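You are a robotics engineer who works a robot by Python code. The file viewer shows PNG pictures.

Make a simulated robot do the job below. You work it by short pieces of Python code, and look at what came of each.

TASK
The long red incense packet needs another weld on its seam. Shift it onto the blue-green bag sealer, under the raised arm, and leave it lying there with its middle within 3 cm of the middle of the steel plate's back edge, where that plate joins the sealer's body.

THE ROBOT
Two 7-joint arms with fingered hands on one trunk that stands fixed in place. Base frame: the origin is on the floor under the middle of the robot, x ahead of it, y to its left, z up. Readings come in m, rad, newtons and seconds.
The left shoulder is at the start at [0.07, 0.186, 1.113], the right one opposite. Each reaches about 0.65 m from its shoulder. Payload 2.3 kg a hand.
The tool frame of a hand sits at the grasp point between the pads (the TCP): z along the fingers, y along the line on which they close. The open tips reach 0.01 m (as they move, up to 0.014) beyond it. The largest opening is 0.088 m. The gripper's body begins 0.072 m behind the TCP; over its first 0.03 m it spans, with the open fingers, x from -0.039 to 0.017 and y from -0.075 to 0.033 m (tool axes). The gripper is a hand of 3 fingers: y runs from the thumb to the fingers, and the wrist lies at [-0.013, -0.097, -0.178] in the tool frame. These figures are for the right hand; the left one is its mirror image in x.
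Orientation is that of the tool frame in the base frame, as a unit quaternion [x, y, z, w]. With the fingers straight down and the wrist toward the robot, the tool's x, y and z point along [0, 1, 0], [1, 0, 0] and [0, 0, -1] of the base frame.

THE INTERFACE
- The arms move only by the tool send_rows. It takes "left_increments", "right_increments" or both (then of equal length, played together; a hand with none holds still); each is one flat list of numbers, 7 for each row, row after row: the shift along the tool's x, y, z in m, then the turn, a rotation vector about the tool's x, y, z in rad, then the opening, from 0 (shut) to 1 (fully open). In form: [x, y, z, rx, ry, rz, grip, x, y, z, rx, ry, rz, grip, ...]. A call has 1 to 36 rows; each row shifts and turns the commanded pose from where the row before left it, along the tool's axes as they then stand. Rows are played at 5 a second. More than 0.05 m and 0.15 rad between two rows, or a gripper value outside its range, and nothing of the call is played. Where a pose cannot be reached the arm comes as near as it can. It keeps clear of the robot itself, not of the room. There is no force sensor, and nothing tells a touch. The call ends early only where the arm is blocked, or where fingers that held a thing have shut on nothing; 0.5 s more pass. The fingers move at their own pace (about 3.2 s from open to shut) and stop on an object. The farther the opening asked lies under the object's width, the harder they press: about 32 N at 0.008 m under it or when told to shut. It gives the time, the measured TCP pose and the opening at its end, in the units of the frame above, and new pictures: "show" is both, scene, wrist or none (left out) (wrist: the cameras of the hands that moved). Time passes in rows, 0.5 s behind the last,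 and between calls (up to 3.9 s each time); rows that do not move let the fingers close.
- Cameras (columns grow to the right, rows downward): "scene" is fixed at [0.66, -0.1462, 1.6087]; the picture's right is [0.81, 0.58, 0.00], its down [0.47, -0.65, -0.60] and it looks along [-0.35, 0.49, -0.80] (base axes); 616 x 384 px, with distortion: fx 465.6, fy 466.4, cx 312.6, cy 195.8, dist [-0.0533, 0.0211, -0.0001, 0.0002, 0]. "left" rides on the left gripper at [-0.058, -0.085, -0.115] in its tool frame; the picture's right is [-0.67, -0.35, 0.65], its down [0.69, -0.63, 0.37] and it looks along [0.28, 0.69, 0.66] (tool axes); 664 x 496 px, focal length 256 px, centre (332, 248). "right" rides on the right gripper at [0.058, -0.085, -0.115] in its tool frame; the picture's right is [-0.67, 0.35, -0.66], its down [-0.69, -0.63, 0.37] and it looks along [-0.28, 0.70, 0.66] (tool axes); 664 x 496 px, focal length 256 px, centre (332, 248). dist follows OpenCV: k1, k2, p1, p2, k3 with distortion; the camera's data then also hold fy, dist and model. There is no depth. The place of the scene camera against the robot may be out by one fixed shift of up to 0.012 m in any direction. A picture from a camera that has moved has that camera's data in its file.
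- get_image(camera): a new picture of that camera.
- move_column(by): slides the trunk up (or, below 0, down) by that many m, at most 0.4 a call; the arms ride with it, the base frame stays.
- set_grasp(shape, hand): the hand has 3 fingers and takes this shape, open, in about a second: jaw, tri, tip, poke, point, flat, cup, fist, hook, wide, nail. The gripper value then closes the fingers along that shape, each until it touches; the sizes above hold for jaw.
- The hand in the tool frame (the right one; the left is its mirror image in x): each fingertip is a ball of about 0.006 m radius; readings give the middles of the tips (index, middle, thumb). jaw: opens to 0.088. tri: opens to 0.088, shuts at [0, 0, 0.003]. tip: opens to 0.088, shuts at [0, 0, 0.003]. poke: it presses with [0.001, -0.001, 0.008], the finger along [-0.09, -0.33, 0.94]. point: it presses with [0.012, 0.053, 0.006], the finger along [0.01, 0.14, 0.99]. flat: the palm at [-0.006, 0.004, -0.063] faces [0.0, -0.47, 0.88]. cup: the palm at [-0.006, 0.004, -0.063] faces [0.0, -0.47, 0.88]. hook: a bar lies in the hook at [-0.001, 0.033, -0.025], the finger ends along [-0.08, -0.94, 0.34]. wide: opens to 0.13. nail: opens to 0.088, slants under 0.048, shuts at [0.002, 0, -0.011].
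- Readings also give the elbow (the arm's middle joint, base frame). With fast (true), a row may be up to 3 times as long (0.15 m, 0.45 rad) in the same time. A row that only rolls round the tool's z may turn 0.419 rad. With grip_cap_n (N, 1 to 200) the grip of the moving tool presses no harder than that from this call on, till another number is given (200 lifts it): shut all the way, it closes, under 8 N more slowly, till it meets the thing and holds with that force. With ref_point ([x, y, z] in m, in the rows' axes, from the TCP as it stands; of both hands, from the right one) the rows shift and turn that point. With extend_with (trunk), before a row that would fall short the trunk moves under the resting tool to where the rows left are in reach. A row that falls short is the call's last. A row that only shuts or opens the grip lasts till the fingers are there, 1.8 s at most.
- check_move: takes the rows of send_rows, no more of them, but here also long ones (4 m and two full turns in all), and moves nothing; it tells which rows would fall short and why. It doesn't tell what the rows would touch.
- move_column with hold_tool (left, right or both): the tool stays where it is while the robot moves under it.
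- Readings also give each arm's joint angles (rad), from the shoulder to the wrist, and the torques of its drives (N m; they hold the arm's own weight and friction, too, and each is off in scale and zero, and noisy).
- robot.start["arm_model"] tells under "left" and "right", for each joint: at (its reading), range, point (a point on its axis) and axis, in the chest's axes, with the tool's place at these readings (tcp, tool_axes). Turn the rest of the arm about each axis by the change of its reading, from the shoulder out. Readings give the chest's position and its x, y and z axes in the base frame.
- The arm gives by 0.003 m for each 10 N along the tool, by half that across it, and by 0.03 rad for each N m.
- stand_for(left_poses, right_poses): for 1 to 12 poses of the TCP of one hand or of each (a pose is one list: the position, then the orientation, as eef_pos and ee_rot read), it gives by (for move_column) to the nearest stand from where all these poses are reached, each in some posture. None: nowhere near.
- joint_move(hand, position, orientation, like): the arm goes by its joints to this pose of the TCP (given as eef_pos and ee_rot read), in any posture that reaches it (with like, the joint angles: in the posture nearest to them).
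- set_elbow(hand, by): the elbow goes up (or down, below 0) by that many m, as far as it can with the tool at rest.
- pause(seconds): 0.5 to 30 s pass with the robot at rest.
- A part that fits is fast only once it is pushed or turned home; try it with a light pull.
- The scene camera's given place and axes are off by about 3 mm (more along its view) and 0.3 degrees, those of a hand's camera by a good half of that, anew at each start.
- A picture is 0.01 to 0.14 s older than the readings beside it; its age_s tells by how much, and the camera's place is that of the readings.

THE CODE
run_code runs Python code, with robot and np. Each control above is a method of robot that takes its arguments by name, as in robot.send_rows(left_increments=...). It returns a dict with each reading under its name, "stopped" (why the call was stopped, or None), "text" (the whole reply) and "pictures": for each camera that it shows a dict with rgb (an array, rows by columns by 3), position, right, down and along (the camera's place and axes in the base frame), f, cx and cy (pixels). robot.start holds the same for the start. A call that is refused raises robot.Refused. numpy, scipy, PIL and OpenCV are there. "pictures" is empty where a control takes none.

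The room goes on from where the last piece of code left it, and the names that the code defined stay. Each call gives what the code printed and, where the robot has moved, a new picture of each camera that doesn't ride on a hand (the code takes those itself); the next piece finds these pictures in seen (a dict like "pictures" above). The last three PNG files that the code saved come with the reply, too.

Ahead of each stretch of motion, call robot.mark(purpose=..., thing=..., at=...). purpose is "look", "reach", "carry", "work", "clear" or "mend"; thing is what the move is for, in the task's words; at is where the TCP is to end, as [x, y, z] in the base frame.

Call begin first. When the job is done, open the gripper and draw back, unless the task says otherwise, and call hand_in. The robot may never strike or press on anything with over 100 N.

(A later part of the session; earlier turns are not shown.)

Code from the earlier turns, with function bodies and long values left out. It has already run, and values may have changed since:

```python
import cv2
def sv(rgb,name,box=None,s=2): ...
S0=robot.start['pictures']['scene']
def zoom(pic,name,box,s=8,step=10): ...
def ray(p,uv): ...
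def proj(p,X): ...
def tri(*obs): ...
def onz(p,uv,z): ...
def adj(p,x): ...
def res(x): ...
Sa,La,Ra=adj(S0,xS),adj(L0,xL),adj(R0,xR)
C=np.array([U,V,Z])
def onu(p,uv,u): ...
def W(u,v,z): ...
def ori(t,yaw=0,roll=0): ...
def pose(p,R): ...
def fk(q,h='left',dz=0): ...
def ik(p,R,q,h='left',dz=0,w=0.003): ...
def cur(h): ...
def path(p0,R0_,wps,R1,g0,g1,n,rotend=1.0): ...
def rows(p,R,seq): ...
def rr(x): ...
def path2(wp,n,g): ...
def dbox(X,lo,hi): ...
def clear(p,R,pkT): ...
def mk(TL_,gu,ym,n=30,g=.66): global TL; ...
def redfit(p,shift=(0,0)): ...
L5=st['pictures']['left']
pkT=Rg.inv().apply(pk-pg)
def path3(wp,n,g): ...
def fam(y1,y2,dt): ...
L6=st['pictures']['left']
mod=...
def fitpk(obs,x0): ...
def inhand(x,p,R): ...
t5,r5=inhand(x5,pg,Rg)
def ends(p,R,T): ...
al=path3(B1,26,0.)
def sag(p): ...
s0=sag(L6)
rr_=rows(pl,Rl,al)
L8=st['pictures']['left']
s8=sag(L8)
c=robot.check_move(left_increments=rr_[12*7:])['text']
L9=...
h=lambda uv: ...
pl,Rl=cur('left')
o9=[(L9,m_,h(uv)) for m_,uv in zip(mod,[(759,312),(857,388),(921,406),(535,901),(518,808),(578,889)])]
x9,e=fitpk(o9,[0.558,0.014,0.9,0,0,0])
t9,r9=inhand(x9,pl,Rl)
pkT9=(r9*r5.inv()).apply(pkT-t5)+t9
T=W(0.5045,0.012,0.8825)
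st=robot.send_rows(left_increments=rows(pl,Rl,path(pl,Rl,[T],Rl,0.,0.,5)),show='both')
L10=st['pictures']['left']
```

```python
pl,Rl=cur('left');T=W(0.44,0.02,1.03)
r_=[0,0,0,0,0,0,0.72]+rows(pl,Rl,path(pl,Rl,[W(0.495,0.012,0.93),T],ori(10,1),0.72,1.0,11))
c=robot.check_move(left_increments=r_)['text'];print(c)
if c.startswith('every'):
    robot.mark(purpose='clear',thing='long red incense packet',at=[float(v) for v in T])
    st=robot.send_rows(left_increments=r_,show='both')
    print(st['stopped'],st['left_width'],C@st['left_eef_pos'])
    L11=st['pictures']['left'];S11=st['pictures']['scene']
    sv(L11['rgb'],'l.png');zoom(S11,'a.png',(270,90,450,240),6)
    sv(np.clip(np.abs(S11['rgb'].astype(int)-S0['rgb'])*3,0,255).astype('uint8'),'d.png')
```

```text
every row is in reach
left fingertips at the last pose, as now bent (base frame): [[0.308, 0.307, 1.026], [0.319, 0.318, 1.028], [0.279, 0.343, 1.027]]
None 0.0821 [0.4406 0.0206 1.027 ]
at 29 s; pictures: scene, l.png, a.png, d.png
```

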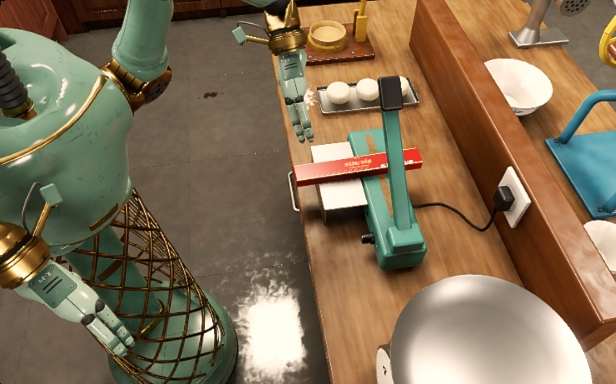

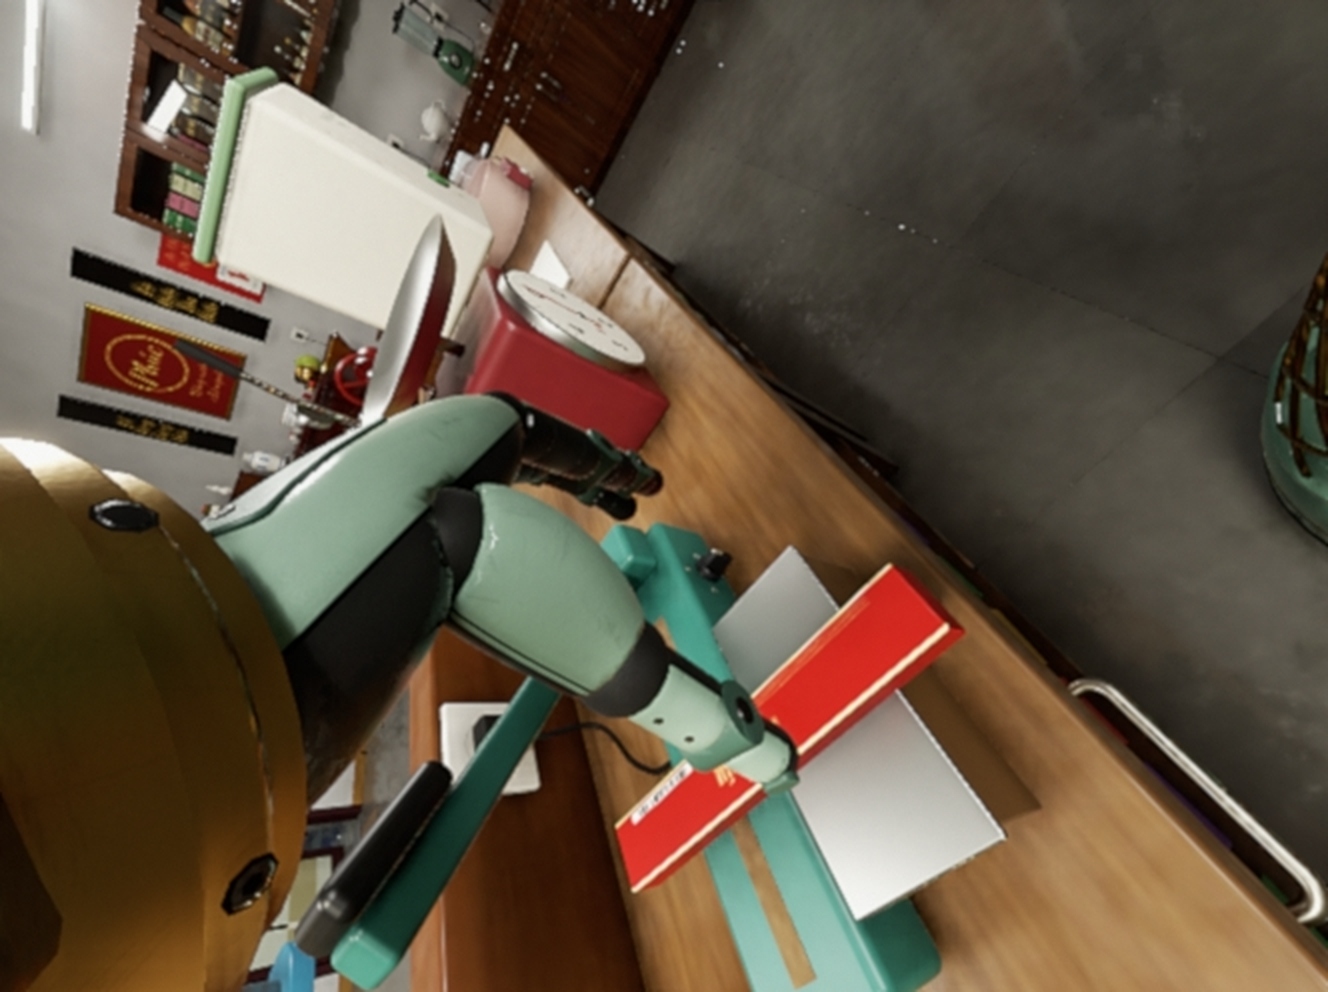

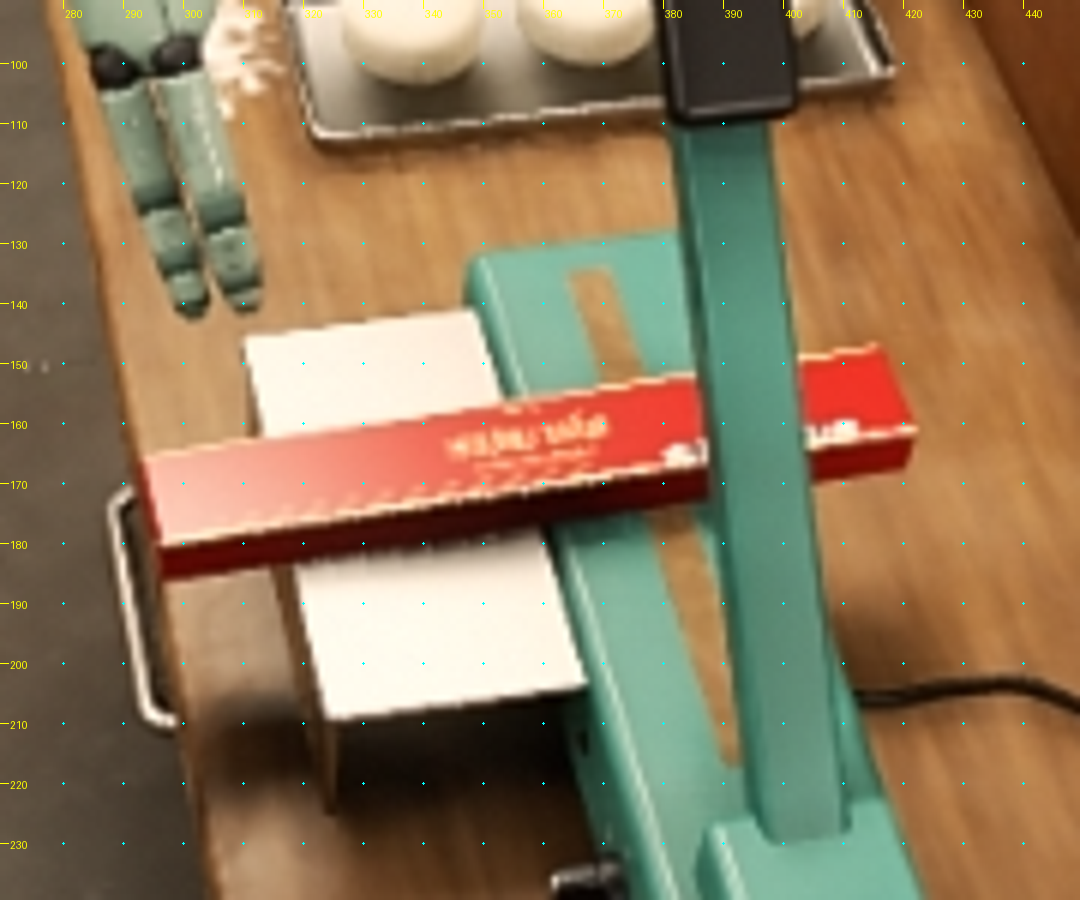

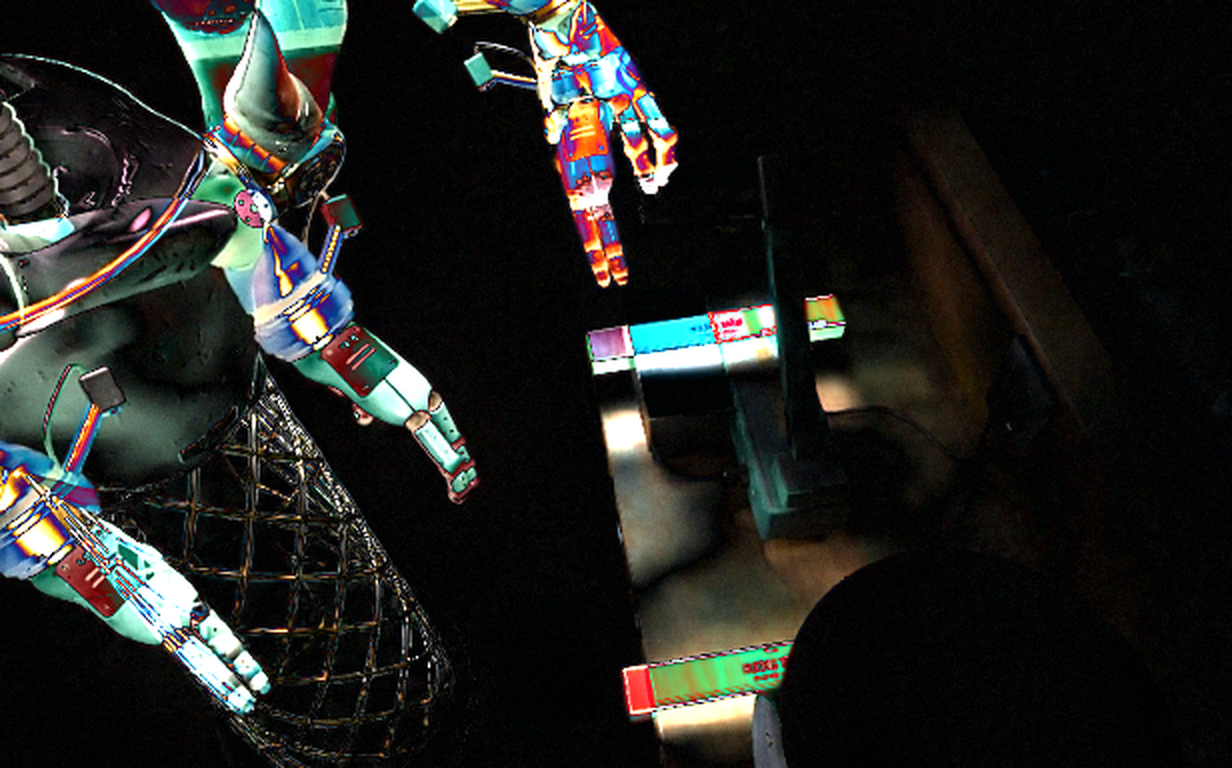

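```python
cs=[C@tri((L11,h(a)),(Sa,b))[0] for a,b in[((951,627),(293,165.5)),((890,563),(296,180.5)),((634,893),(416,147)),((614,825),(422,161.7))]]
es=[C@tri((L11,h(a)),(Sa,b))[0] for a,b in[((857,920),(349,141)),((712,629),(367.3,203.3))]]
print(np.array(cs),np.array(es));print(np.mean(cs,0)-[0,0,.01]-np.mean(es,0))
```

```text
[[ 0.4265  0.0312  0.8891]
 [ 0.4274 -0.0081  0.8894]
 [ 0.6847  0.0362  0.893 ]
 [ 0.6852 -0.0042  0.8936]] [[ 0.5574  0.0976  0.8683]
 [ 0.5575 -0.0705  0.8685]]
[-0.0015  0.0002  0.0129]
at 29 s; pictures: none, as the robot has not moved
```

Request:
hand_in()

```text
Handed in.
```

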